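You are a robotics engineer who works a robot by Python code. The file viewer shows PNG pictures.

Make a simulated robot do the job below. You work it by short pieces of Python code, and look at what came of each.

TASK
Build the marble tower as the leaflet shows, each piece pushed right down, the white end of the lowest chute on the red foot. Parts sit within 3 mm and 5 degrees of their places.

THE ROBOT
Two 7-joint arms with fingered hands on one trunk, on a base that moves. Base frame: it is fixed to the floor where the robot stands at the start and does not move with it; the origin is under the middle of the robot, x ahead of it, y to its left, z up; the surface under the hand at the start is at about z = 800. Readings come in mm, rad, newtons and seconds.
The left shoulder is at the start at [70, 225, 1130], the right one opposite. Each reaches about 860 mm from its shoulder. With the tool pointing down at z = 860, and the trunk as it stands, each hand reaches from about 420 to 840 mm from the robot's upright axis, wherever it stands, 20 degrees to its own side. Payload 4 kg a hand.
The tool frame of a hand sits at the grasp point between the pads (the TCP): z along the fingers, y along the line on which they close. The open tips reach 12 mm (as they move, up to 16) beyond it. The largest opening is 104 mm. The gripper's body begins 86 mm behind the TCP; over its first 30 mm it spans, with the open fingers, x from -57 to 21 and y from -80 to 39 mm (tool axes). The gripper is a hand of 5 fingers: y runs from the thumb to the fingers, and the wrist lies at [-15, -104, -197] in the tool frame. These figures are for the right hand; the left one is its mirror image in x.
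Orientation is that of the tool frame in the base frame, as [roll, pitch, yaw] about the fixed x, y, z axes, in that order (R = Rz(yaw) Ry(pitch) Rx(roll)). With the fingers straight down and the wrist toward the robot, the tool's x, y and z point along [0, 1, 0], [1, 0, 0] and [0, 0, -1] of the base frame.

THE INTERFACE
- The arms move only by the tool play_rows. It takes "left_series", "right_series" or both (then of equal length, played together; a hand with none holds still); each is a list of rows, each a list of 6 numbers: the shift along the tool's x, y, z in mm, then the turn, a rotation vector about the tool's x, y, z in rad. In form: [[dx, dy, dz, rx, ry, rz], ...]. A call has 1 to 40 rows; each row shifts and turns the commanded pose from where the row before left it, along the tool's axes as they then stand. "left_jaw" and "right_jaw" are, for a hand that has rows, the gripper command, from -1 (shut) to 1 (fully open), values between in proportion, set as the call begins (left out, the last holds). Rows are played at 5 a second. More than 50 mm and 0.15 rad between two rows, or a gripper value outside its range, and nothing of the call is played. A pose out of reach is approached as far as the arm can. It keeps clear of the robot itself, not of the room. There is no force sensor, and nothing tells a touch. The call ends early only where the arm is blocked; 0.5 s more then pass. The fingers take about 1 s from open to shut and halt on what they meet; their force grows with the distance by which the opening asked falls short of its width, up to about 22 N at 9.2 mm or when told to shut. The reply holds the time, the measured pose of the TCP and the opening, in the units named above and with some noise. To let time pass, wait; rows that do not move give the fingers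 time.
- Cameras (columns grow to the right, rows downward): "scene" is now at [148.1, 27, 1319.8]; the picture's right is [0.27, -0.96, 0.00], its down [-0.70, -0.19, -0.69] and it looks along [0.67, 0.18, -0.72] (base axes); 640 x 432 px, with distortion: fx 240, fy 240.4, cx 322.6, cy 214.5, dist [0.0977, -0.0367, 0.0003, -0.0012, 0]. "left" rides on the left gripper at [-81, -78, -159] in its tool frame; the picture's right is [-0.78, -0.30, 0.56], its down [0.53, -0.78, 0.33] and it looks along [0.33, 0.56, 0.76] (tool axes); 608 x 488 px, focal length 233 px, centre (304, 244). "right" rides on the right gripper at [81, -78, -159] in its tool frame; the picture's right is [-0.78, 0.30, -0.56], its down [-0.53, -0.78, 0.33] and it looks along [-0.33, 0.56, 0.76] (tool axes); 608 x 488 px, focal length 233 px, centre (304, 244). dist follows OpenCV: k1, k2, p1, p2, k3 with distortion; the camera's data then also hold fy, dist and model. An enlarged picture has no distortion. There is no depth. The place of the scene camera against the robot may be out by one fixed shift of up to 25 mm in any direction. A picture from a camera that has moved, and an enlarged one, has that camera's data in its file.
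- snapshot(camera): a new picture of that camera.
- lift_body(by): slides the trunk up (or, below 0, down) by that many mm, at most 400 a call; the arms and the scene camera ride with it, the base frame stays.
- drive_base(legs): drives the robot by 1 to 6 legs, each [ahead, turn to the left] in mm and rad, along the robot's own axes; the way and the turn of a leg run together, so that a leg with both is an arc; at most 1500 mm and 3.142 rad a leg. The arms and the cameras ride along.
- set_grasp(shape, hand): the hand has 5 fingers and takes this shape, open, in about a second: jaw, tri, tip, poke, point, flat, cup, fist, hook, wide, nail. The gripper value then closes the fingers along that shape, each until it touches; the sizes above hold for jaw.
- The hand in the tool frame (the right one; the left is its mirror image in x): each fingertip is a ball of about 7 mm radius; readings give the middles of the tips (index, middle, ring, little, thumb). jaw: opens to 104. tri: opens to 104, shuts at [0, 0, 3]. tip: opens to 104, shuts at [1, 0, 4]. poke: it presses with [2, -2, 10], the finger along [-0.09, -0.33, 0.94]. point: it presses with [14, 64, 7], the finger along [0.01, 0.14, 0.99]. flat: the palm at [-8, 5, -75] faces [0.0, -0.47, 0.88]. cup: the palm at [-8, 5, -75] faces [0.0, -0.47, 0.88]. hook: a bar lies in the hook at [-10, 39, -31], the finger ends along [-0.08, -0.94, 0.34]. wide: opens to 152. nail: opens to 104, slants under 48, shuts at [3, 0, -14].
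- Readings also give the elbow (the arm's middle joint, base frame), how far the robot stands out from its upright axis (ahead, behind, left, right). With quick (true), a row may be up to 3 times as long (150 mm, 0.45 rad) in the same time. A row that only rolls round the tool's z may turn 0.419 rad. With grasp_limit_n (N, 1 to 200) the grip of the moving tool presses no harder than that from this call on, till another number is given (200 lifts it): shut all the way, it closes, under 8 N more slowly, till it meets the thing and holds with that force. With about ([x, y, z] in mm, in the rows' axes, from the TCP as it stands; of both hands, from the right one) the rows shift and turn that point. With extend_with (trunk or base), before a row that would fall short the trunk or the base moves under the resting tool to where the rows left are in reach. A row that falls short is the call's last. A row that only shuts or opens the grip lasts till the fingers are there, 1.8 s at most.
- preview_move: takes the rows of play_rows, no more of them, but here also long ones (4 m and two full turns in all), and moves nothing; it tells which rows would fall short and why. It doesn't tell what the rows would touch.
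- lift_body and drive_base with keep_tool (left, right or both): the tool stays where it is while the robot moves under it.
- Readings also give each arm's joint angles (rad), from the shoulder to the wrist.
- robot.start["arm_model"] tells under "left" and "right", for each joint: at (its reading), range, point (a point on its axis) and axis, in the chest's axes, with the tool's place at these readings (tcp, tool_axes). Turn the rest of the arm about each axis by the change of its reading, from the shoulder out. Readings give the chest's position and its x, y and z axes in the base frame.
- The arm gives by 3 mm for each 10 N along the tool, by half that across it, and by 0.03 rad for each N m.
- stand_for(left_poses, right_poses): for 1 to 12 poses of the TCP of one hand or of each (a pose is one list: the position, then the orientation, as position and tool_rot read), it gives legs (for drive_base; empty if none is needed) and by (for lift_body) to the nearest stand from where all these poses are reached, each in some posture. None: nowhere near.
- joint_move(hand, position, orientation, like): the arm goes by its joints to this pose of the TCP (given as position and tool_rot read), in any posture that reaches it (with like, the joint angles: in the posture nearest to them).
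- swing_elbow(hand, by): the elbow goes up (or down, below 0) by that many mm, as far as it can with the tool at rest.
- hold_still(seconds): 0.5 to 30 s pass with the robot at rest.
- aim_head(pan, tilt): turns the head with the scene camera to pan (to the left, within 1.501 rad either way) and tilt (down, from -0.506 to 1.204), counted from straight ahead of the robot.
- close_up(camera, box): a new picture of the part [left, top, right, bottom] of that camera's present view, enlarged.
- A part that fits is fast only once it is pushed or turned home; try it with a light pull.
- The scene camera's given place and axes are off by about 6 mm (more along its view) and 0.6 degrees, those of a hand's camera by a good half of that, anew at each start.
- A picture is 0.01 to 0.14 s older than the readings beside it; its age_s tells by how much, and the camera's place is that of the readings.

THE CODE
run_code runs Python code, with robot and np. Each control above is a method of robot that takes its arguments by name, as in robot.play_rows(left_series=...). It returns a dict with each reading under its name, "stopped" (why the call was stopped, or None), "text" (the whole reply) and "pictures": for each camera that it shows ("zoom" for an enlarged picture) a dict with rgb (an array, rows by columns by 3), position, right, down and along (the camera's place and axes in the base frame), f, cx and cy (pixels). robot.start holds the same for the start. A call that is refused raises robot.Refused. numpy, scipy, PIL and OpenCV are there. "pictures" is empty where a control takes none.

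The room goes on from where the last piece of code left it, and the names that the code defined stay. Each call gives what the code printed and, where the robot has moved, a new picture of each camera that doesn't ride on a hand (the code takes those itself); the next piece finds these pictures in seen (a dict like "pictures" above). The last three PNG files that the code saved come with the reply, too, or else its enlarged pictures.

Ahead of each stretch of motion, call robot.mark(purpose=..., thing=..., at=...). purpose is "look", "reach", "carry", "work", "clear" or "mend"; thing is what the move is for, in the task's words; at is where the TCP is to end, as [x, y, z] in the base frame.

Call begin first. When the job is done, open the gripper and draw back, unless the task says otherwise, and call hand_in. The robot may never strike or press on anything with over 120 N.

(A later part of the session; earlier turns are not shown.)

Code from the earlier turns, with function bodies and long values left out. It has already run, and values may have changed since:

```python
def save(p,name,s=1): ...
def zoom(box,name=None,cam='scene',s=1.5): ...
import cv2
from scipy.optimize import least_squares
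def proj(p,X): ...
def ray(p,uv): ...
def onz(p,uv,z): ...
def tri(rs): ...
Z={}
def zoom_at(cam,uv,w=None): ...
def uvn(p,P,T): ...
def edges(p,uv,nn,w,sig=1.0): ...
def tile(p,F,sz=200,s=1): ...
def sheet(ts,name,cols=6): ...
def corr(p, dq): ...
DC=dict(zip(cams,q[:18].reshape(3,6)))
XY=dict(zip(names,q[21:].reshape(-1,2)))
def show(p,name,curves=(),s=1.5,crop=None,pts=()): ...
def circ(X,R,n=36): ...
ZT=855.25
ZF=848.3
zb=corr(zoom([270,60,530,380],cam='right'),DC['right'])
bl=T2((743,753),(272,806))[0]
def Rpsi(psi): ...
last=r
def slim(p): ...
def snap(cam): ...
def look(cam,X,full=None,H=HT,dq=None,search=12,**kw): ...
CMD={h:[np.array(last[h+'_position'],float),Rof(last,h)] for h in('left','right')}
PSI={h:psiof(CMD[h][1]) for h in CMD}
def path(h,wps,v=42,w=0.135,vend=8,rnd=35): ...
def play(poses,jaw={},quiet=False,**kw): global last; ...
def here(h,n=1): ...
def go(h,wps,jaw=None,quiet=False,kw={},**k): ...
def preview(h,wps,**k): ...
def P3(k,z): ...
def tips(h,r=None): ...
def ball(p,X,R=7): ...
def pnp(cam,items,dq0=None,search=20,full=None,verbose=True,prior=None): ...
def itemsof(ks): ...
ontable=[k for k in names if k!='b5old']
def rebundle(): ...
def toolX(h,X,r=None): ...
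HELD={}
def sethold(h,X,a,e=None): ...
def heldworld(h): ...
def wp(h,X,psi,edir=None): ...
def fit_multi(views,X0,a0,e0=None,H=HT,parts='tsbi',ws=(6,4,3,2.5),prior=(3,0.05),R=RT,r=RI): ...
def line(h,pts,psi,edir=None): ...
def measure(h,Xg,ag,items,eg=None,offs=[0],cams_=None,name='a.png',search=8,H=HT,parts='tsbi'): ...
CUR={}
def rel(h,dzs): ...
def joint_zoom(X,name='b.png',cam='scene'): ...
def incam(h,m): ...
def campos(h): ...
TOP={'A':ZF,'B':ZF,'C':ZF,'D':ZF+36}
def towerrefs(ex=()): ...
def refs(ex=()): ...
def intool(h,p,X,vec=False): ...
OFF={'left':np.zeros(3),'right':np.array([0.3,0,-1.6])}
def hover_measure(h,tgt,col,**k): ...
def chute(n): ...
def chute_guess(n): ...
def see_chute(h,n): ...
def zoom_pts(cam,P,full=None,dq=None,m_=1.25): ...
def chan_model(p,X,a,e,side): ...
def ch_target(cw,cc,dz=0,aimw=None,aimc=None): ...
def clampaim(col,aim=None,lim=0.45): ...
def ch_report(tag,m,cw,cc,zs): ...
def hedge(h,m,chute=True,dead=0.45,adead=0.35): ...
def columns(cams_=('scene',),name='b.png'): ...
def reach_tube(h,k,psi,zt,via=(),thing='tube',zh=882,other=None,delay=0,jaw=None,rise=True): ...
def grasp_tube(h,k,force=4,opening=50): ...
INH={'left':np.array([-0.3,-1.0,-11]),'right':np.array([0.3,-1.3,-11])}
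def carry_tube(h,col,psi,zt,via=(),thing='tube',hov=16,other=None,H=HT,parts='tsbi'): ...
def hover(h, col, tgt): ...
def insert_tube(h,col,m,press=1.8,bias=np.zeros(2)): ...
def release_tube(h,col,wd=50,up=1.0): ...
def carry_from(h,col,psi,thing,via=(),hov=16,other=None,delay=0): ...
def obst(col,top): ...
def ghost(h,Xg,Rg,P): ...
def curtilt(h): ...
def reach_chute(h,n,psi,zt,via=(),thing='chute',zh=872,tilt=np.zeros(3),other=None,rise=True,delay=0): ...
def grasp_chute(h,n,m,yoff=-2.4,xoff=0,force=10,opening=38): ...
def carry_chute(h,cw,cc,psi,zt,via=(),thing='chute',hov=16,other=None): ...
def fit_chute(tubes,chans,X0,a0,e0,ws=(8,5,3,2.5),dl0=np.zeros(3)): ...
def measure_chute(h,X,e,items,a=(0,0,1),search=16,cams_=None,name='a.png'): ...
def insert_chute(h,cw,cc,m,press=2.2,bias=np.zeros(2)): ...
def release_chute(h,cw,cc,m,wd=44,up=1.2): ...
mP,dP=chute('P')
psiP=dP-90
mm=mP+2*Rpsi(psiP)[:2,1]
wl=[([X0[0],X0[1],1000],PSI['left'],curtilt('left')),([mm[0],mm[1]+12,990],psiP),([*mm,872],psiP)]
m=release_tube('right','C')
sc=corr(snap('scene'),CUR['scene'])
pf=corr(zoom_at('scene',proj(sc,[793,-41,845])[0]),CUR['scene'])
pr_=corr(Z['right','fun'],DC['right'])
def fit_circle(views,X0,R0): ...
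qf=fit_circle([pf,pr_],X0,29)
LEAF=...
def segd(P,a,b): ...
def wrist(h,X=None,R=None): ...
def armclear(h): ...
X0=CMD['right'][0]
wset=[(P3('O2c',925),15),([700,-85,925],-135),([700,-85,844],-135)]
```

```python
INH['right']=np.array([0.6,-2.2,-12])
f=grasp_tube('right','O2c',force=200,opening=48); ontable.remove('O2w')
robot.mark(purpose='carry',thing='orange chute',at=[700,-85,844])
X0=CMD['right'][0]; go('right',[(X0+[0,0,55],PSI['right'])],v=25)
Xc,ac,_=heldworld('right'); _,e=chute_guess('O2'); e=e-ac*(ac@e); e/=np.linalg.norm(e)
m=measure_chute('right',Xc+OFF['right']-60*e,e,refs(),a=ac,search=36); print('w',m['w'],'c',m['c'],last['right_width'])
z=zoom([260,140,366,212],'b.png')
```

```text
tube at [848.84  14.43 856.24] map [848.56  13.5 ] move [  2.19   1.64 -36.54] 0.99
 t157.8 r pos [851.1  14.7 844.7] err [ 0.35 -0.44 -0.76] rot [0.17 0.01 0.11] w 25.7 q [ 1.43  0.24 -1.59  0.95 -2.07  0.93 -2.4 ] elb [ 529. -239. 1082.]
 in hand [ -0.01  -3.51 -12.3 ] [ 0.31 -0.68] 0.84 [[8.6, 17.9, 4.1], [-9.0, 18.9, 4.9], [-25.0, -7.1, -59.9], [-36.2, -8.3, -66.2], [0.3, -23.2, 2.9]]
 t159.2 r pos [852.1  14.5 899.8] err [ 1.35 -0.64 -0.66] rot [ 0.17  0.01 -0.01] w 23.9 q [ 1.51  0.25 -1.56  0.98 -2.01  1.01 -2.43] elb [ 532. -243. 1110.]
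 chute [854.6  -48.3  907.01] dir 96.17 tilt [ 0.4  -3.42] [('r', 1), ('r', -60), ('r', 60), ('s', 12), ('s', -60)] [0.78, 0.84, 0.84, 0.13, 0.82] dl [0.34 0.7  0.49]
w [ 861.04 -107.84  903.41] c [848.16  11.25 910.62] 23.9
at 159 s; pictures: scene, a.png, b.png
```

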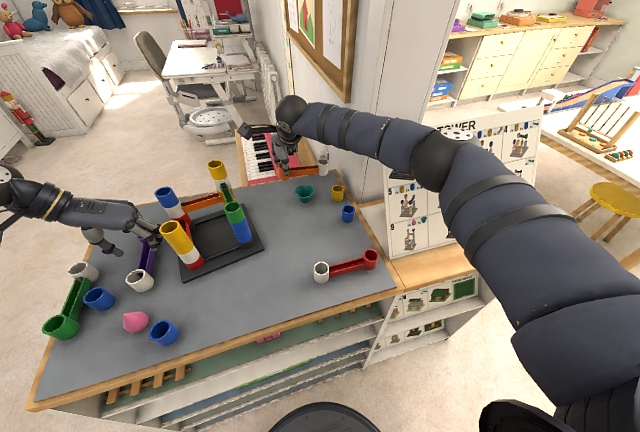

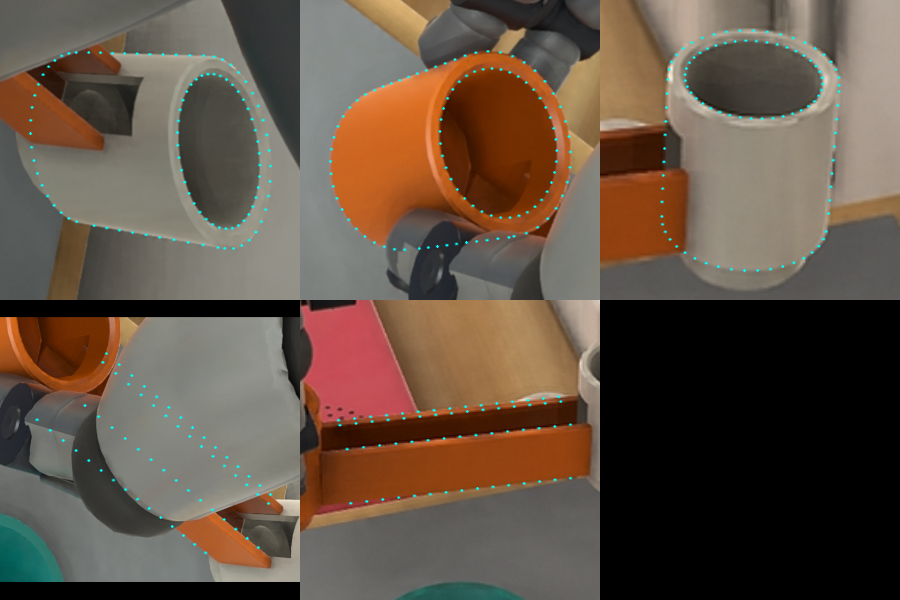

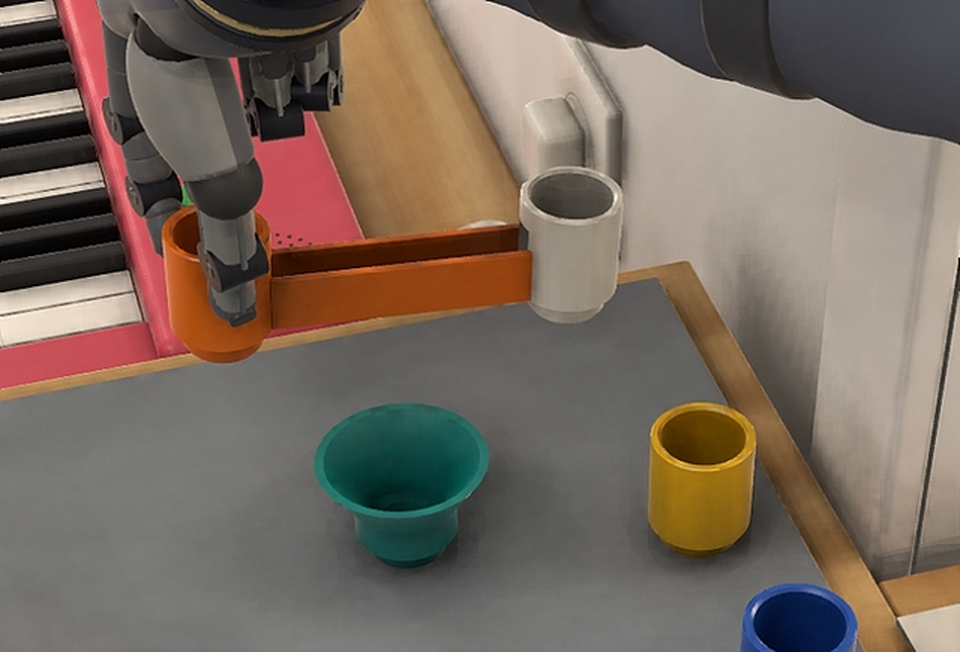

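```python
sethold('right',m['X'],m['a'],m['e']); h='right'
Tm=np.array([664,-37,ZT]); X,ps,t=wp(h,Tm+[0,0,12],-135,-53); print(X,ps,np.degrees(t))
X0=CMD[h][0]; w=[(X0+[-12,-5,30],8),([X[0]+10,X[1],930],ps+6,t),(X,ps,t)]
print(preview(h,w+[(X-[0,0,14],ps,t)]).split('\n')[0])
go(h,w,rnd=25); armclear(h)
Xh,ah,eh=heldworld(h); m=measure_chute(h,Xh,eh,refs(),a=ah,search=36); print('w',m['w'],'c',m['c'],last['right_width'])
```

```text
[699.5  -89.09 856.68] -135.17364338295357 [ 2.74  2.09 -0.  ]
every row is in reach
 t164.3 r pos [701.  -89.7 857.2] err [ 1.5  -0.61  0.52] rot [ 0.05 -0.1   0.29] w 22.5 q [ 1.61  0.11 -2.01  0.79 -1.22  1.93 -0.09] elb [ 534. -196. 1135.]
 forearm axis to leaflet/wall 116, to tower axes 192
 chute [660.97 -42.07 866.21] dir -51.10 tilt [-0.6   0.18] [('r', 2), ('r', 60), ('s', 11), ('s', -60)] [0.32, 0.94, 0.12, 0.97] dl [ 0.45  0.29 -0.06]
w [623.29   4.62 865.67] c [698.65 -88.76 866.75] 22.5
at 164 s; pictures: scene, a.png
```

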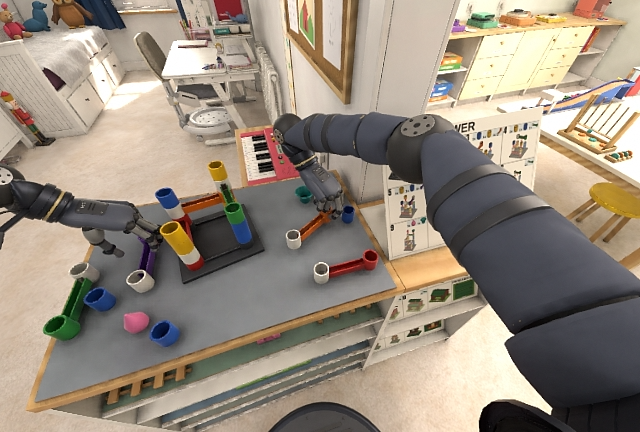

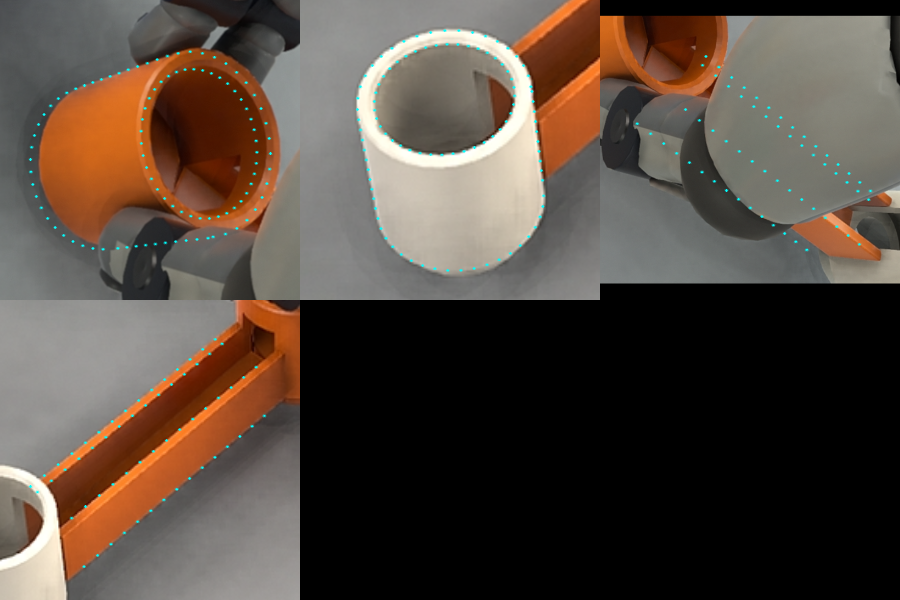

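```python
go('right',[(CMD['right'][0]-[0,0,11.8],PSI['right'],curtilt('right'))],v=8,vend=3,quiet=True)
robot.mark(purpose='clear',thing='orange chute',at=[700,-89,910])
play({'right':here('right',2)},{'right':46})
mo=measure_chute('right',m['X']-[0,0,11],m['e'],refs(),cams_=['scene']); XY['O2w'],XY['O2c']=mo['w'][:2],mo['c'][:2]; print(mo['w'],mo['c'])
pw1=corr(snap('right'),DC['right']); save(pw1,'b.png',2); pw2=corr(zoom([310,90,470,260]),DC['scene']); save(pw2,'c.png',2)
```

```text
t167.1 r pos [699.3 -90.7 844.8] err [-0.2  -1.61 -0.08] rot [0.01 0.02 0.18] w 46.9 q [ 1.59  0.11 -2.02  0.77 -1.23  1.92 -0.1 ] elb [ 530. -192. 1128.]
 chute [661.86 -40.35 856.83] dir -51.06 tilt [-0.16 -0.04] [('s', 10), ('s', -60)] [0.99, 0.17] dl [0. 0. 0.]
[624.16   6.32 856.75] [699.57 -87.02 856.91]
at 167 s; pictures: scene, a.png, b.png, c.png
```

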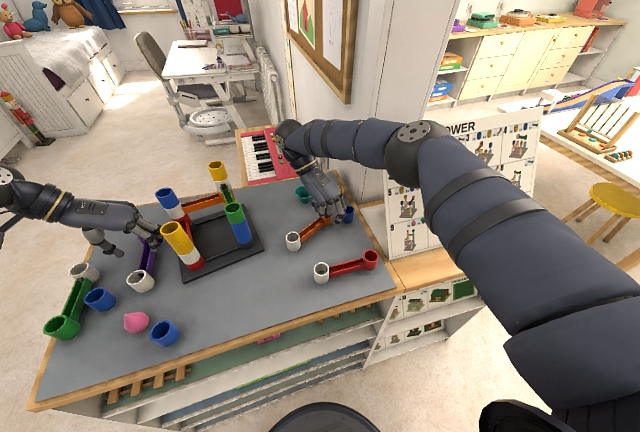

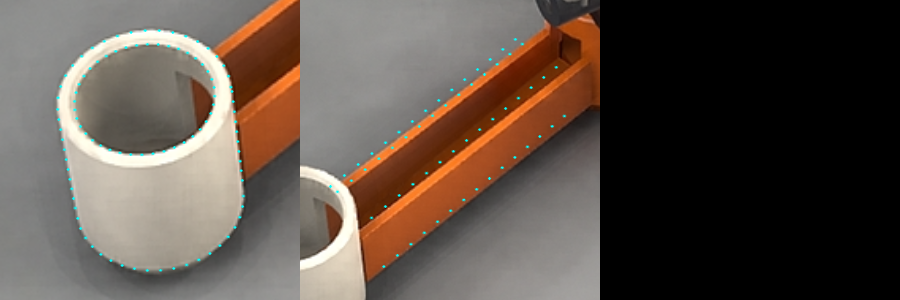

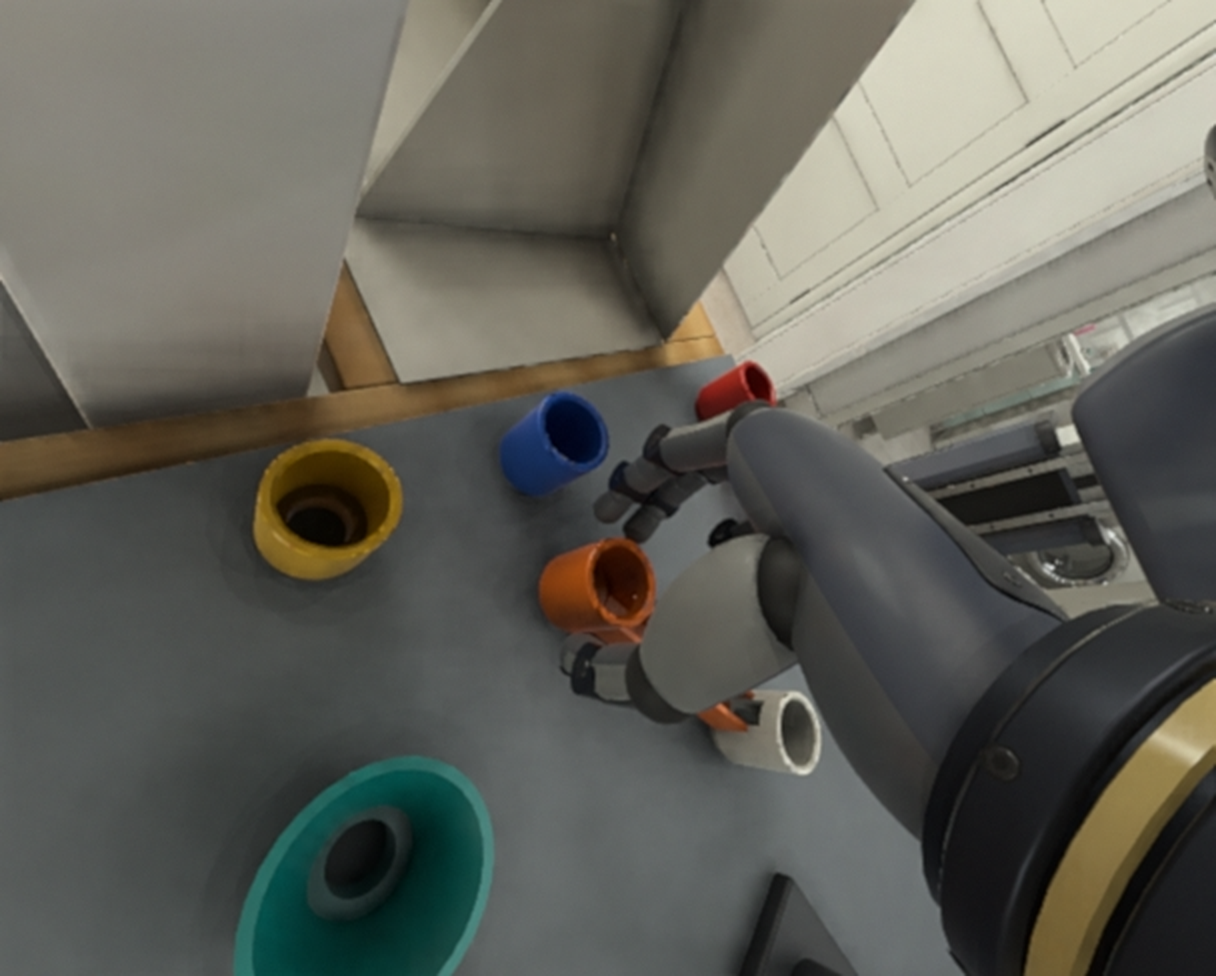

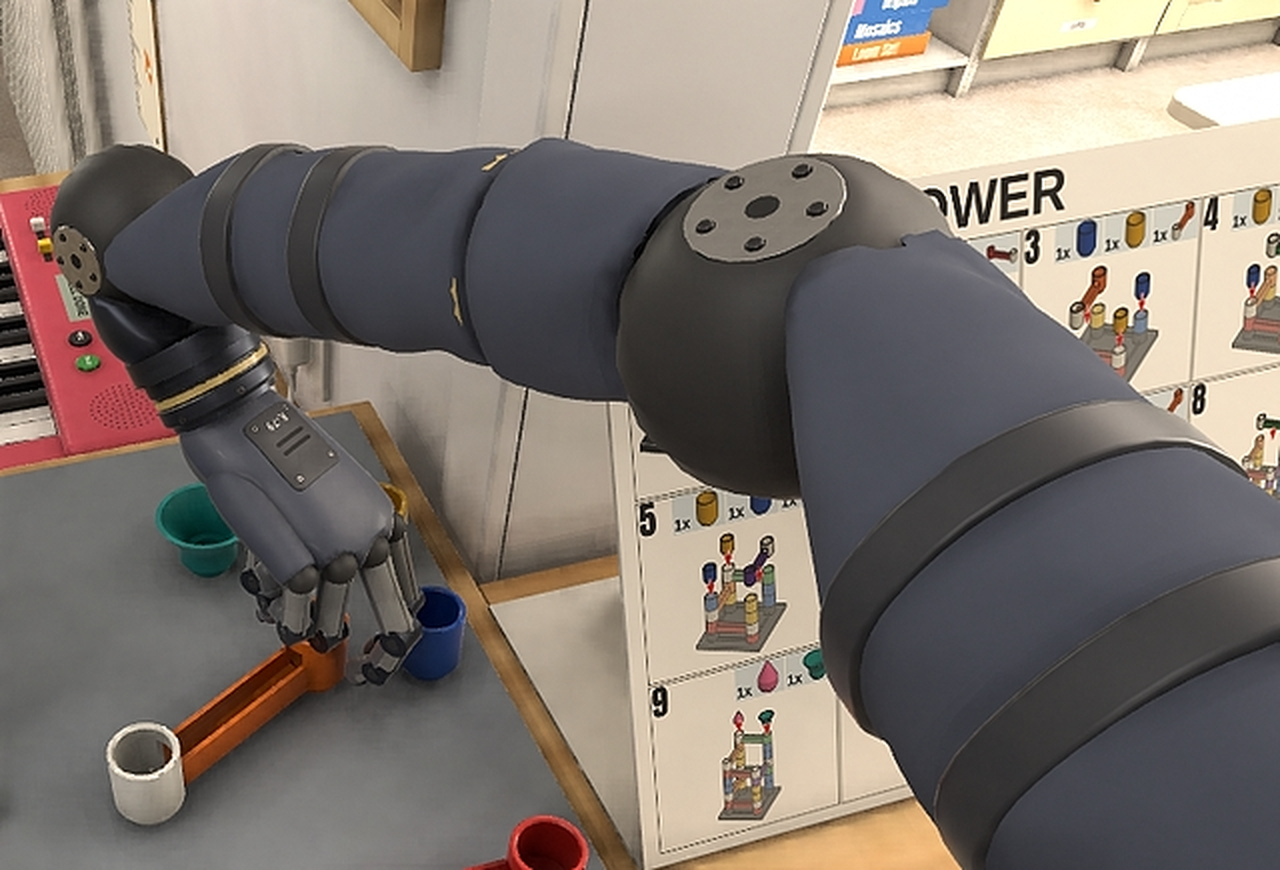

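```python
def vl(*obs):
    rs=[]
    for p,uv in obs:
        d=ray(p,np.array(uv)/2); d[2]=0; d/=np.linalg.norm(d); rs.append((p['position']*[1,1,0],d))
    return tri(rs)
print('far edge',vl((pw1,(40,340)),(pw2,(485,80)),(zb,(700,172))), vl((pw1,(85,420)),(pw2,(437,460))))
print('near edge',vl((pw1,(365,170)),(pw2,(543,80))),vl((pw1,(312,385)),(pw2,(480,540))))
print('table edge',onz(pw1,np.array([90,428])/2,809),onz(pw1,np.array([308,396])/2,809),onz(pw1,np.array([660,345])/2,809),'y5',onz(pw1,np.array([331,493])/2,ZT),XY['y5'])
```

```text
far edge (array([ 841.35, -194.58,    0.  ]), [0.03483630613525435, 0.32072968936248003, 0.33973345317338044]) (array([ 840.34, -189.01,    0.  ]), [5.684341886080802e-14, 2.842170943040401e-14])
near edge (array([ 777.77, -201.81,    0.  ]), [5.684341886080802e-14, 2.842170943040401e-14]) (array([ 776.85, -201.44,    0.  ]), [2.1316282072803006e-14, 2.842170943040401e-14])
table edge [ 838.83 -183.06  809.  ] [ 781.38 -191.47  809.  ] [ 564.53 -222.74  809.  ] y5 [ 790.94 -140.09  855.03] [ 787.23 -140.19]
at 167 s; pictures: none, as the robot has not moved
```

```python
def grasp_tube(h,k,force=4,opening=50):
    f=look(h,P3(k,ZT),search=24)
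    if f is None or f['inl']<0.7: raise RuntimeError('tube not where expected %s'%(f and f['inl']))
    d=intool(h,f['p'],f['X']-[0,0,14.5])-[*INH[h][:2],3.5]; Xg=CMD[h][0]+CMD[h][1]@d; t=curtilt(h)
    print(' tube at',f['X'],'map',XY[k],'move',Xg-CMD[h][0],f['inl'])
    if np.linalg.norm((Xg-CMD[h][0])[:2])>6: raise RuntimeError('far off')
    go(h,[(Xg+[0,0,22],PSI[h],t),(Xg,PSI[h],t)],jaw=opening,v=20,vend=6,rnd=8,quiet=True)
    play({h:here(h)},{h:0},grasp_limit_n=force)
    f=look(h,f['X'],free='da',search=24)
    HELD[h]=dict(X=intool(h,f['p'],f['X']),a=intool(h,f['p'],f['a'],True),e=None); print(' in hand',HELD[h]['X'],'tilt',f['a'][:2]*57.3,f['inl'],last[h+'_fingertips'])
    sheet([tile(f['p'],f,400)],'g.png',1)
    if f['inl']<0.6: raise RuntimeError('grasp unclear')
    if k in ontable: ontable.remove(k)
    OFF[h]=f['X']-heldworld(h)[0]
    return f
def lean(psi,deg): return np.radians(deg)*np.cross([0,0,1],Rpsi(psi)[:,0])
h='right'; X0=CMD[h][0]; t5=lean(0,22)
w=[([X0[0],X0[1],905],PSI[h],curtilt(h)),([745,-85,935],-25,lean(-25,12)),(P3('y5',920),0,t5),(P3('y5',882),0,t5)]
print(preview(h,w+[(P3('y5',844),0,t5),(P3('y5',920),0,t5),([740,-40,1060],20,lean(20,22)),(P3('C',1070),30,lean(30,22)),(P3('C',1015),30,lean(30,22))],v=49,w=.149))
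```

```text
every row is in reach
right fingertips at the last pose, as now bent (base frame): [[784.0, 187.0, 1007.0], [791.0, 172.0, 1014.0], [755.0, 160.0, 1076.0], [759.0, 152.0, 1086.0], [734.0, 149.0, 1011.0]]
at 167 s; pictures: scene
```

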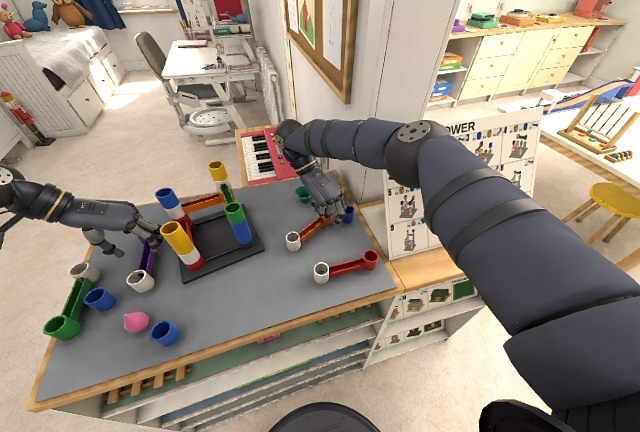

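```python
robot.mark(purpose='reach',thing='yellow tube',at=[*map(float,XY['y5']),844])
go(h,w,rnd=25); armclear(h); save(snap('right'),'b.png',1.4); z=zoom([270,110,430,250],'c.png')
d,_=pnp('scene',refs(),search=8,verbose=False); CUR['scene']=DC['scene']=d
for k in('O2w','O2c'):
    f=look('scene',P3(k,ZT),free='',search=24); print(k,f['inl'],onz(f['p'],f['uv'],ZT))
    if f['inl']>0.7: XY[k]=onz(f['p'],f['uv'],ZT)[:2]
print(chute('O2'),np.linalg.norm(XY['O2w']-XY['O2c']))
```

```text
t172.1 r pos [ 786.8 -141.7  881.6] err [-0.43 -1.51 -0.4 ] rot [ 0.11 -0.08 -0.13] w 46.9 q [ 1.84  0.44 -2.18  1.47 -2.07  1.17 -1.93] elb [ 510. -304. 1198.]
 forearm axis to leaflet/wall 100, to tower axes 238
O2w 0.995 [625.5    6.39 855.03]
O2c 0.865 [698.27 -89.08 855.03]
(array([661.89, -41.34]), np.float64(-52.684746820563035)) 120.04365280568787
at 172 s; pictures: scene, b.png, c.png
```

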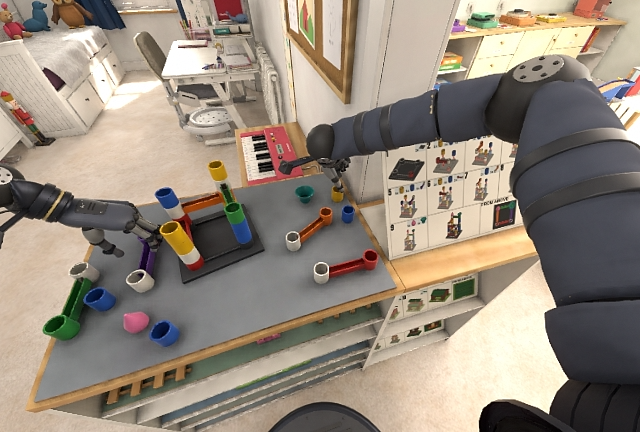

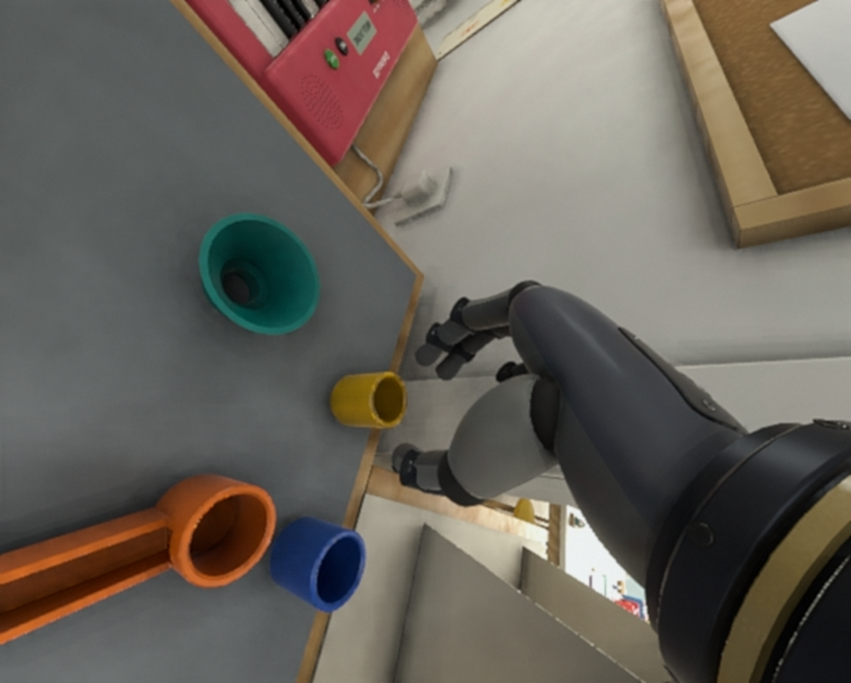

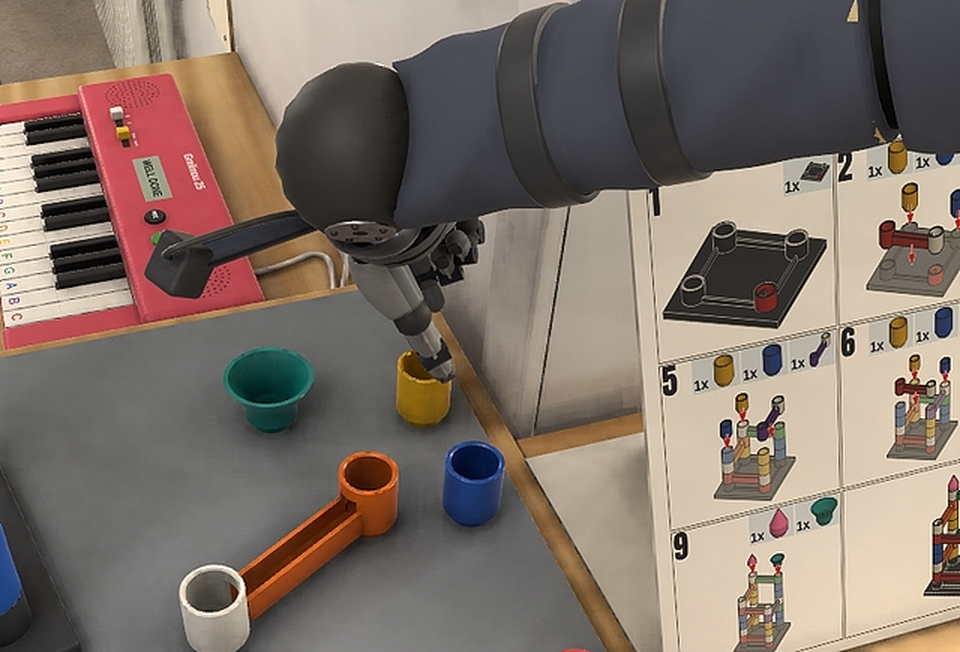

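```python
ontable+=['O2w','O2c']
robot.mark(purpose='reach',thing='purple chute',at=[*map(float,mP),834])
X,e=chute_guess('P'); m=measure_chute('left',X,e,refs(['Pw','Pc']),search=20); print('off map',m['X']-X,m['t'])
assert np.linalg.norm(m['X']-X)<3
m=grasp_chute('left','P',m)
m=carry_chute('left','D','A',20,1012,thing='purple chute'); armclear('left')
```

```text
chute [631.23 346.14 855.21] dir 9.34 tilt [0.04 0.02] [('l', 2), ('l', -60), ('s', 12), ('s', -60)] [0.99, 0.98, 0.82, 0.9] dl [0.12 0.44 0.27]
off map [-0.13 -0.18  0.18] [ 0.29 -2.55 18.52]
 move [  0.38   0.25 -39.52] -0.07281904535633998
 t175.3 l pos [632.8 344.6 834.4] err [ 0.73 -0.    1.92] rot [-0.12  0.15  0.2 ] w 15.0 q [ 1.38  0.96 -1.58  1.32  2.15 -1.16 -1.33] elb [ 333.  512. 1089.]
[[-8.8, 13.9, 3.6], [7.7, 14.3, 4.1], [24.8, -7.4, -59.4], [35.7, -7.9, -65.2], [0.1, -14.8, 3.3]]
 chute [631.57 344.21 855.33] dir 9.41 tilt [ 0.39 -1.41] [('l', 1), ('l', -60), ('s', 12), ('s', -60)] [0.99, 0.99, 0.55, 0.68] dl [-0.3   0.1  -0.32]
every row is in reach 19.402508995071827
 t179.8 l pos [628.4 182.5 985.6] err [1.25 0.04 0.34] rot [ 0.15  0.16 -0.03] w 15.0 q [ 1.9   0.64 -1.79  2.02  1.13 -1.48  1.65] elb [ 399.  443. 1214.]
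 chute [ 625.47  182.66 1007.51] dir 109.82 tilt [ 0.6  -0.53] [('l', 4), ('l', -60), ('s', 10), ('s', -60), ('s', 60)] [0.99, 0.84, 0.82, 0.53, 0.82] dl [-0.12  0.07  0.16]
 chute [ 625.47  182.71 1007.51] dir 109.80 tilt [ 0.59 -0.52] [('l', 4), ('l', -60), ('s', 10), ('s', -60), ('s', 60)] [0.99, 0.87, 0.83, 0.47, 0.82] dl [-0.1   0.04  0.12]
  hover w [-1.54  0.98 14.68] c [-1.87  0.87 16.12]
 forearm axis to leaflet/wall 425, to tower axes 253
at 180 s; pictures: scene, a.png
```

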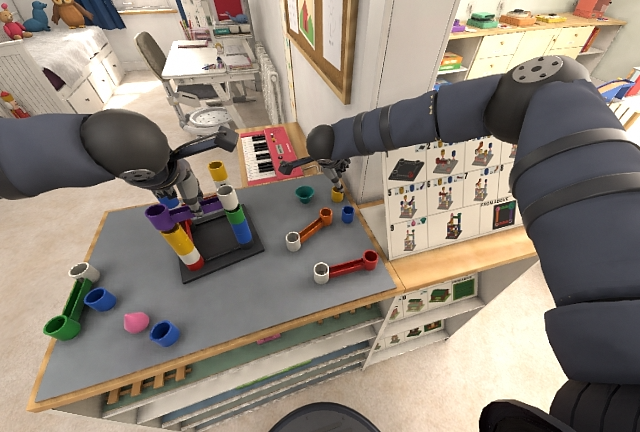

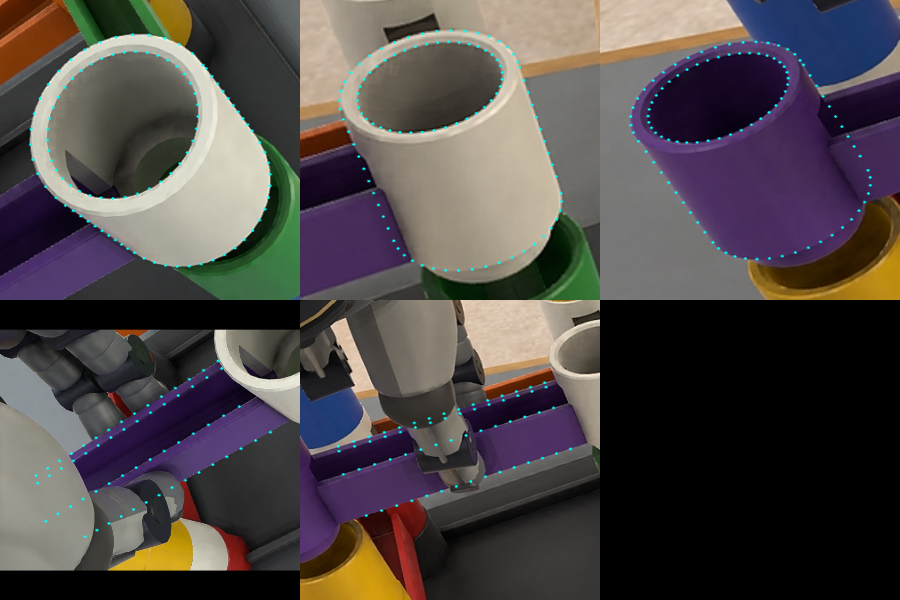

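```python
robot.mark(purpose='work',thing='purple chute',at=[627,182,970])
m=insert_chute('left','D','A',m)
robot.mark(purpose='clear',thing='purple chute',at=[627,182,1040])
m=release_chute('left','D','A',m); columns()
```

```text
chute [ 626.82  182.66 1002.63] dir 109.82 tilt [0.15 0.03] [('l', 4), ('l', -60), ('s', 10), ('s', -60), ('s', 60)] [0.99, 0.87, 0.84, 0.49, 0.79] dl [-0.15  0.04  0.18]
  at 10.5 w [-0.17  0.92 10.5 ] c [-0.55  0.81 10.54]
 chute [627.38 181.75 993.87] dir 109.86 tilt [ 0.13 -0.01] [('l', 4), ('l', -60), ('s', 10), ('s', -60), ('s', 60)] [0.97, 0.9, 0.84, 0.55, 0.82] dl [-0.23  0.02  0.22]
  at 2.2 w [0.43 0.03 1.7 ] c [-0.02 -0.11  1.81]
 chute [626.5  181.48 991.8 ] dir 108.82 tilt [-0.73 -0.25] [('l', 4), ('l', -60), ('s', 10), ('s', -60), ('s', 60)] [0.98, 0.9, 0.88, 0.56, 0.82] dl [-0.15  0.06  0.29]
  pressed w [-1.48 -0.6  -0.32] c [ 0.12 -0.02 -0.31]
 chute [627.24 181.78 991.49] dir 108.47 tilt [-0.14 -0.01] [('l', 4), ('l', -60), ('s', 10), ('s', -60), ('s', 60)] [0.99, 0.9, 0.83, 0.65, 0.8] dl [-0.26 -0.05  0.32]
  released w [-1.08 -0.41 -0.58] c [ 1.2   0.4  -0.65]
   A s L4 [ 0.57 -0.1 ] 0.85
   C s L4 [-0.21 -0.95] 0.91
   D s L4 [-1.87 -0.65] 0.9
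at 184 s; pictures: scene, a.png, b.png
```

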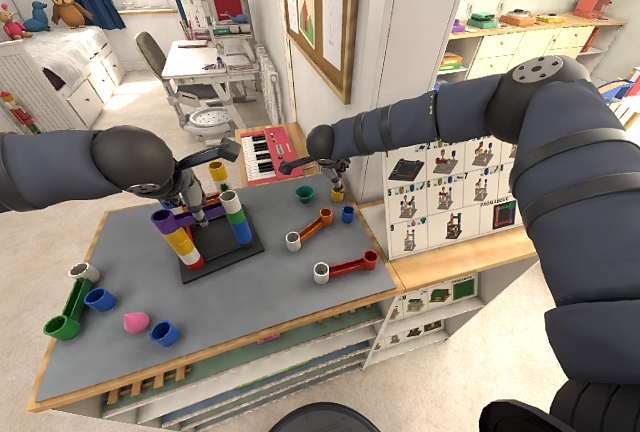

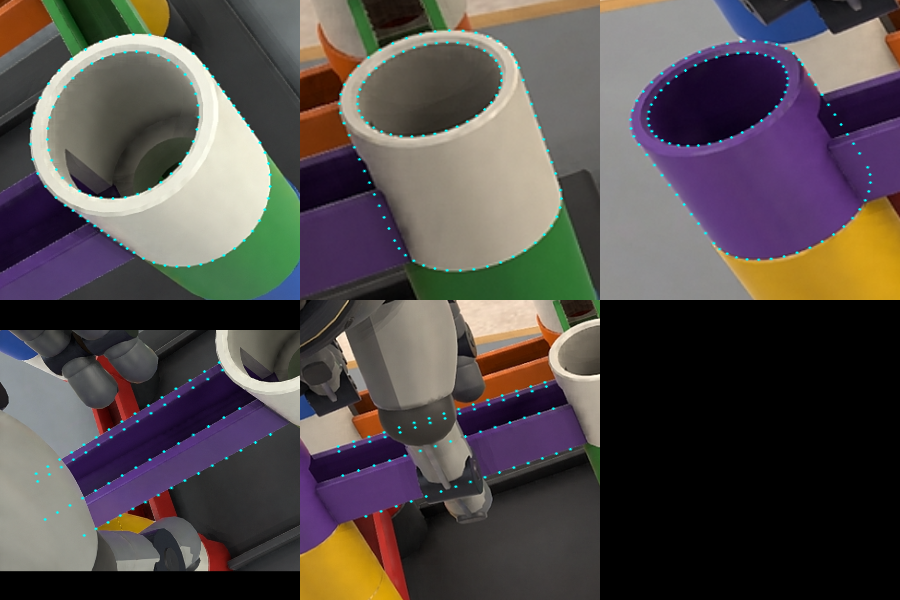

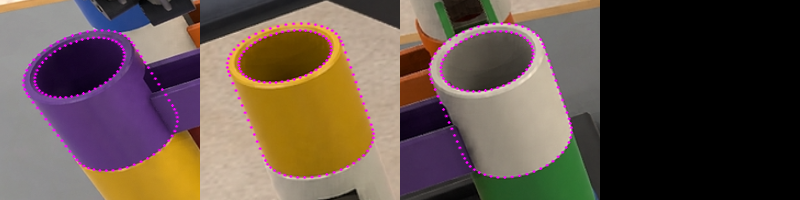

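```python
PITCH=35.88
def fixtop():
    for k in TOP: TOP[k]=ZF+PITCH*round((TOP[k]-ZF)/36)
def check(name='b.png'):
    fixtop(); d,ob=pnp('scene',itemsof(ontable),search=8,verbose=False); CUR['scene']=DC['scene']=d; print('  refs',len(ob)); columns(name=name)
X0=CMD['left'][0]
reach_tube('left','b3',-5,940,via=[([X0[0],X0[1],1042],PSI['left'],curtilt('left')),([560,330,1035],3)],thing='blue tube',rise=False)
check()
f=grasp_tube('left','b3')
m=carry_tube('left','B',0,985,via=[([640,345,1020],-2)],thing='blue tube')
```

```text
every row is in reach
 t187.3 l pos [542.3 400.2 883.1] err [0.04 0.32 1.1 ] rot [-0.1   0.21  0.08] w 44.8 q [ 1.67  1.5  -1.84  2.14  1.12 -0.86  0.62] elb [ 169.  569. 1128.]
  refs 8
   A s L4 [1.1  0.27] 0.83
   B s L3 [-0.16  1.39] 0.96
   C s L4 [ 0.63 -0.67] 0.87
   D s L4 [-1.26 -0.46] 0.9
 tube at [541.32 399.41 855.41] map [542.26 399.88] move [  3.03  -0.67 -37.87] 0.99
 t190.1 l pos [545.6 396.9 844.1] err [ 0.31 -2.31 -0.03] rot [-0.1   0.21  0.08] w 30.4 q [ 1.59  1.45 -1.91  2.1   1.   -0.76  0.7 ] elb [ 182.  567. 1129.]
 in hand [ -0.13   0.16 -11.37] tilt [ 2.61 -0.9 ] 0.87 [[-8.0, 21.6, 4.2], [9.1, 23.4, 4.5], [24.4, -6.9, -57.4], [36.2, -8.4, -64.4], [0.3, -23.1, 2.9]]
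every row is in reach
 t193.0 l pos [722.  278.9 997.2] err [0.74 0.04 1.05] rot [0.05 0.19 0.03] w 30.6 q [ 1.83  0.83 -1.76  1.67  1.26 -1.06  0.86] elb [ 363.  484. 1187.]
 meas [ 720.17  280.1  1007.82] tilt [-0.15  0.49]  [('l', 0, 2, 0.84), ('s', 0, 11, 0.74)]
 hover off [0.18 0.87 0.07]
at 193 s; pictures: scene, b.png, g.png, a.png
```

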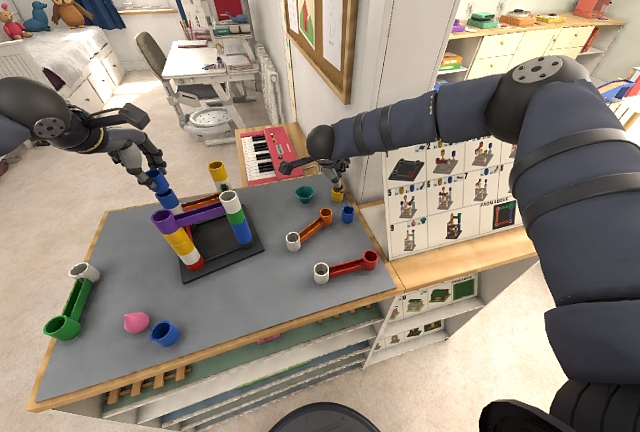

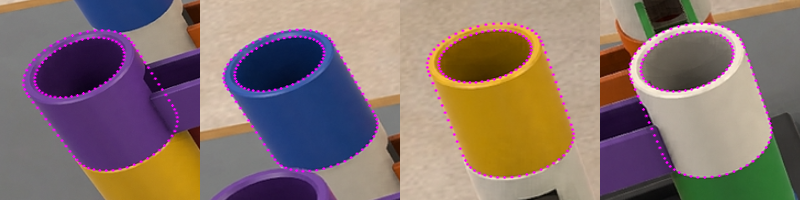

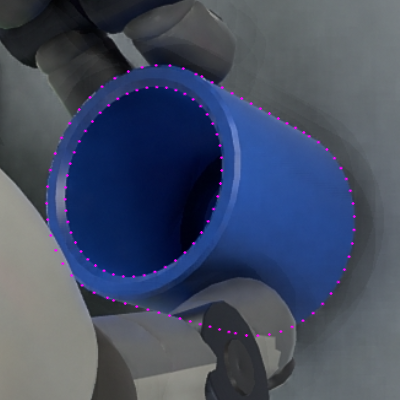

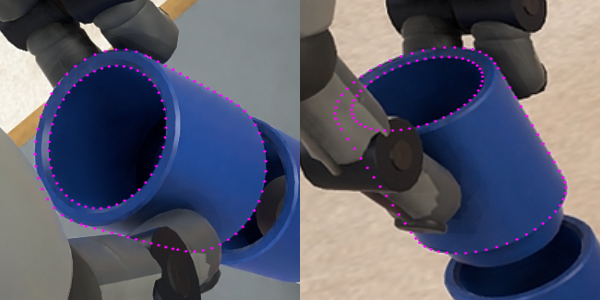

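```python
d,ob=pnp('scene',itemsof(ontable),search=8,verbose=True); DC['scene']=d
full=corr(snap('scene'),d); LM=[]
def addlm(center,z,n=6,mask=None):
    W=640/6; l=float(np.clip(center[0]-W/2,0,640-W)); t=float(np.clip(center[1]-36,0,432-72)); box=[l,t,l+W,t+72]
    p=corr(zoom(box),d); g=cv2.cvtColor(np.ascontiguousarray(p['rgb']),cv2.COLOR_RGB2GRAY); u=proj(p,onz(full,center,z))[0]
    M=np.zeros_like(g); cv2.circle(M,(int(u[0]),int(u[1])),45,255,-1); M[:30]=0;M[-30:]=0;M[:,:30]=0;M[:,-30:]=0
    c=cv2.goodFeaturesToTrack(cv2.GaussianBlur(g,(0,0),1.5),n,0.3,25,mask=M,blockSize=9)
    if c is None: return
    for x,y in c[:,0].astype(int):
        LM.append(dict(box=box,X=onz(p,(x,y),z),T=p['rgb'][y-24:y+25,x-24:x+25].copy(),uv=np.array([x,y]),p=slim(p)))
for c,z in (((181,279),820),((263,249),820),((37,402),811),((392,287),811),((28,406),809),((399,290),809),((105,213),810),((338,172),809),((259,150),770),((262,172),770),((393,258),808),((362,207),809),((268,338),700),((409,235),850)): addlm(c,z,2)
print(len(LM)); sheet([cv2.resize(l['T'],(98,98)) for l in LM],'b.png',12)
def lmfix(dq0=None,verbose=False):
    dq0=DC['scene'].copy() if dq0 is None else dq0; ob=[]; cache={}
    for l in LM:
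        k=tuple(l['box'])
        if k not in cache: cache[k]=zoom(l['box'])
        raw=cache[k]; u=proj(corr(raw,dq0),l['X'])[0].round().astype(int); S_=14; im=raw['rgb']
        if u[0]-24-S_<0 or u[1]-24-S_<0 or u[0]+25+S_>im.shape[1] or u[1]+25+S_>im.shape[0]: continue
        r_=cv2.matchTemplate(np.ascontiguousarray(im[u[1]-24-S_:u[1]+25+S_,u[0]-24-S_:u[0]+25+S_]),l['T'],cv2.TM_CCOEFF_NORMED); j,i=np.unravel_index(r_.argmax(),r_.shape)
        if r_[j,i]<0.93 or not(0<i<2*S_ and 0<j<2*S_): continue
        sub=lambda a,b,c:0.5*(a-c)/(a-2*b+c)
        ob.append((slim(raw),l['X'],u+[i-S_+sub(*r_[j,i-1:i+2]),j-S_+sub(*r_[j-1:j+2,i])]))
    g=lambda d:np.r_[np.concatenate([(proj(corr(p,d),X)[0]-uv)/0.3 for p,X,uv in ob]),(d-dq0)/np.array([.002]*3+[1.5]*3)]
    s=least_squares(g,dq0,loss='cauchy',x_scale='jac')
    if verbose: print(' landmarks',len(ob),'rms px %.2f'%np.sqrt(np.median((g(s.x)[:-6]*.3)**2)),corr(ob[0][0],s.x)['position'])
    return s.x,ob
lmfix(verbose=True)
robot.mark(purpose='work',thing='blue tube',at=[*map(float,XY['B']),980])
m=insert_tube('left','B',m,bias=0.2*CMD['left'][1][:2,1])
robot.mark(purpose='clear',thing='blue tube',at=[*map(float,XY['B']),1030])
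m=release_tube('left','B'); check('c.png'); print(corr(snap('scene'),DC['scene'])['position']); lmfix(verbose=True);
```

```text
scene 8 [-0.3  -0.03  0.26] [ 10.45   2.25 -15.52] {'b1': 0.2, 'G1c': 0.1, 'G1w': 0.1, 'b6': 0.1, 'R1w': 0.3, 'R1c': 0.2, 'O2w': 0.1, 'O2c': 0.3}
23
 landmarks 23 rms px 0.00 [ 246.44  -13.31 1330.37]
 meas [718.72 281.21 993.45] tilt [0.01 0.35]  [('l', 0, 2, 0.79), ('s', 0, 11, 0.69)]
 at 2.2: is 1.70 [-1.37  1.96]
 meas [720.5  278.67 991.83] tilt [ 0.34 -0.2 ]  [('l', 0, 2, 0.72), ('s', 0, 11, 0.7)]
 pressed: is 0.08 [0.44 0.04]
 meas [720.5  278.9  991.68] tilt [-0.14 -0.21]  [('l', 0, 2, 0.84), ('s', 0, 11, 0.77)]
 released: is -0.07 [0.44 0.26]
  refs 8
   A s L4 [1.11 0.29] 0.83
   B s L4 [0.39 0.4 ] 0.77
   C s L4 [ 0.29 -0.7 ] 0.95
   D s L4 [-1.26 -0.43] 0.9
[ 246.22  -13.3  1332.16]
 landmarks 23 rms px 0.12 [ 246.47  -13.1  1332.4 ]
at 197 s; pictures: scene, b.png, a.png, c.png
```

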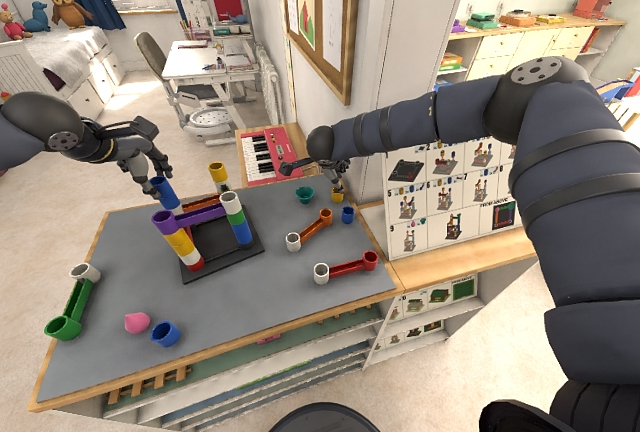

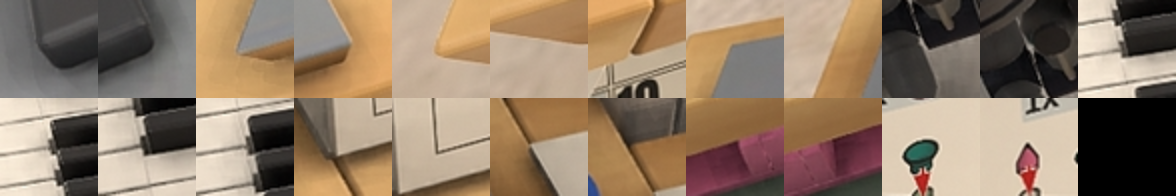

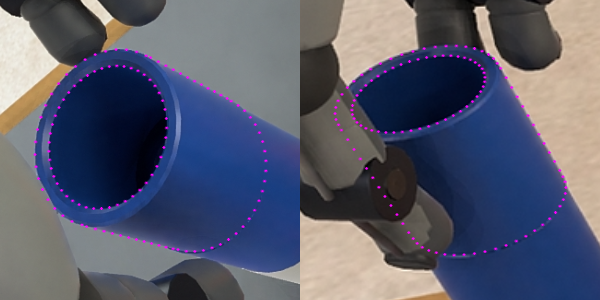

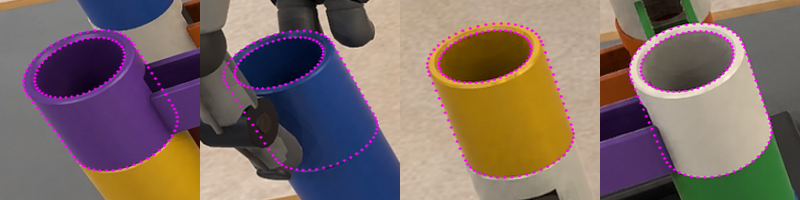

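```python
LM=[l for l in LM if l['T'].mean()>48]; print(len(LM))
_pnp=pnp
def pnp(cam,items,**k):
    if cam=='scene':
        d,ob=lmfix(); return d,ob
    return _pnp(cam,items,**k)
def carry_tube(h,col,psi,zt,via=(),thing='tube',hov=16,other=None):
    tgt=np.r_[clampaim(col,lim=0.8),TOP[col]+36+hov]; X,ps,t=wp(h,tgt-0.5*OFF[h],psi); X0=CMD[h][0]
    w=[([X0[0],X0[1],zt],PSI[h],curtilt(h)),*via,([X[0],X[1],max(zt,X[2]+28)],ps,t),(X,ps,t)]
    tx=preview(h,w+[(X-[0,0,22],ps,t)]); print(tx.split('\n')[0])
    if not tx.startswith('every'): raise RuntimeError(tx)
    robot.mark(purpose='carry',thing=thing,at=[float(X[0]),float(X[1]),float(X[2]-hov)])
    pp={h:path(h,w,rnd=25)}; pp.update(other or {}); play(pp)
    return hover(h,col,tgt)
robot.mark(purpose='reach',thing='yellow tube',at=[*map(float,XY['y5']),844])
f=grasp_tube('right','y5',force=5,opening=48); armclear('right')
X0=CMD['left'][0]; wl=[([X0[0],X0[1],1035],0),([535,380,1050],3)]; print(preview('left',wl).split('\n')[0])
m=carry_tube('right','C',25,905,via=[([770,-20,1062],15,lean(15,22))],thing='yellow tube',other={'left':path('left',wl,rnd=25)})
```

```text
22
 tube at [ 787.2  -137.84  855.04] map [ 787.23 -140.19] move [  3.03   4.03 -36.21] 0.965
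 t199.8 r pos [ 789.6 -137.3  847.2] err [-0.66 -1.15  1.41] rot [ 0.11 -0.08 -0.18] w 27.7 q [ 1.76  0.41 -2.19  1.42 -2.12  1.13 -1.88] elb [ 520. -296. 1181.]
 in hand [-6.38 -4.19 -8.68] tilt [-1.2  -0.87] 0.84 [[9.1, 18.9, 4.9], [-8.9, 20.2, 3.9], [-24.7, -6.1, -55.2], [-36.9, -8.7, -61.9], [-0.4, -25.2, 3.4]]
 forearm axis to leaflet/wall 91, to tower axes 210
every row is in reach
every row is in reach
 t203.1 r pos [ 764.4  169.9 1035.1] err [ 1.37 -0.87  1.25] rot [-0.09 -0.22 -0.14] w 26.7 q [ 1.8  -0.22 -1.65  0.83 -2.    1.37 -2.51] elb [ 504.  -89. 1203.]
 t203.1 l pos [ 536.2  381.  1050.8] err [1.2 1.  0.8] rot [-0.01  0.26  0.05] w 50.5 q [ 2.05  1.42 -1.68  2.17  1.42 -1.34  0.73] elb [ 187.  567. 1159.]
 meas [ 762.63  163.59 1045.09] tilt [-0.28  0.5 ]  [('r', 0, 3, 0.72), ('s', 0, 18, 0.4)]
 hover off [ 2.3  -2.02  1.46]
at 203 s; pictures: scene, g.png, a.png
```

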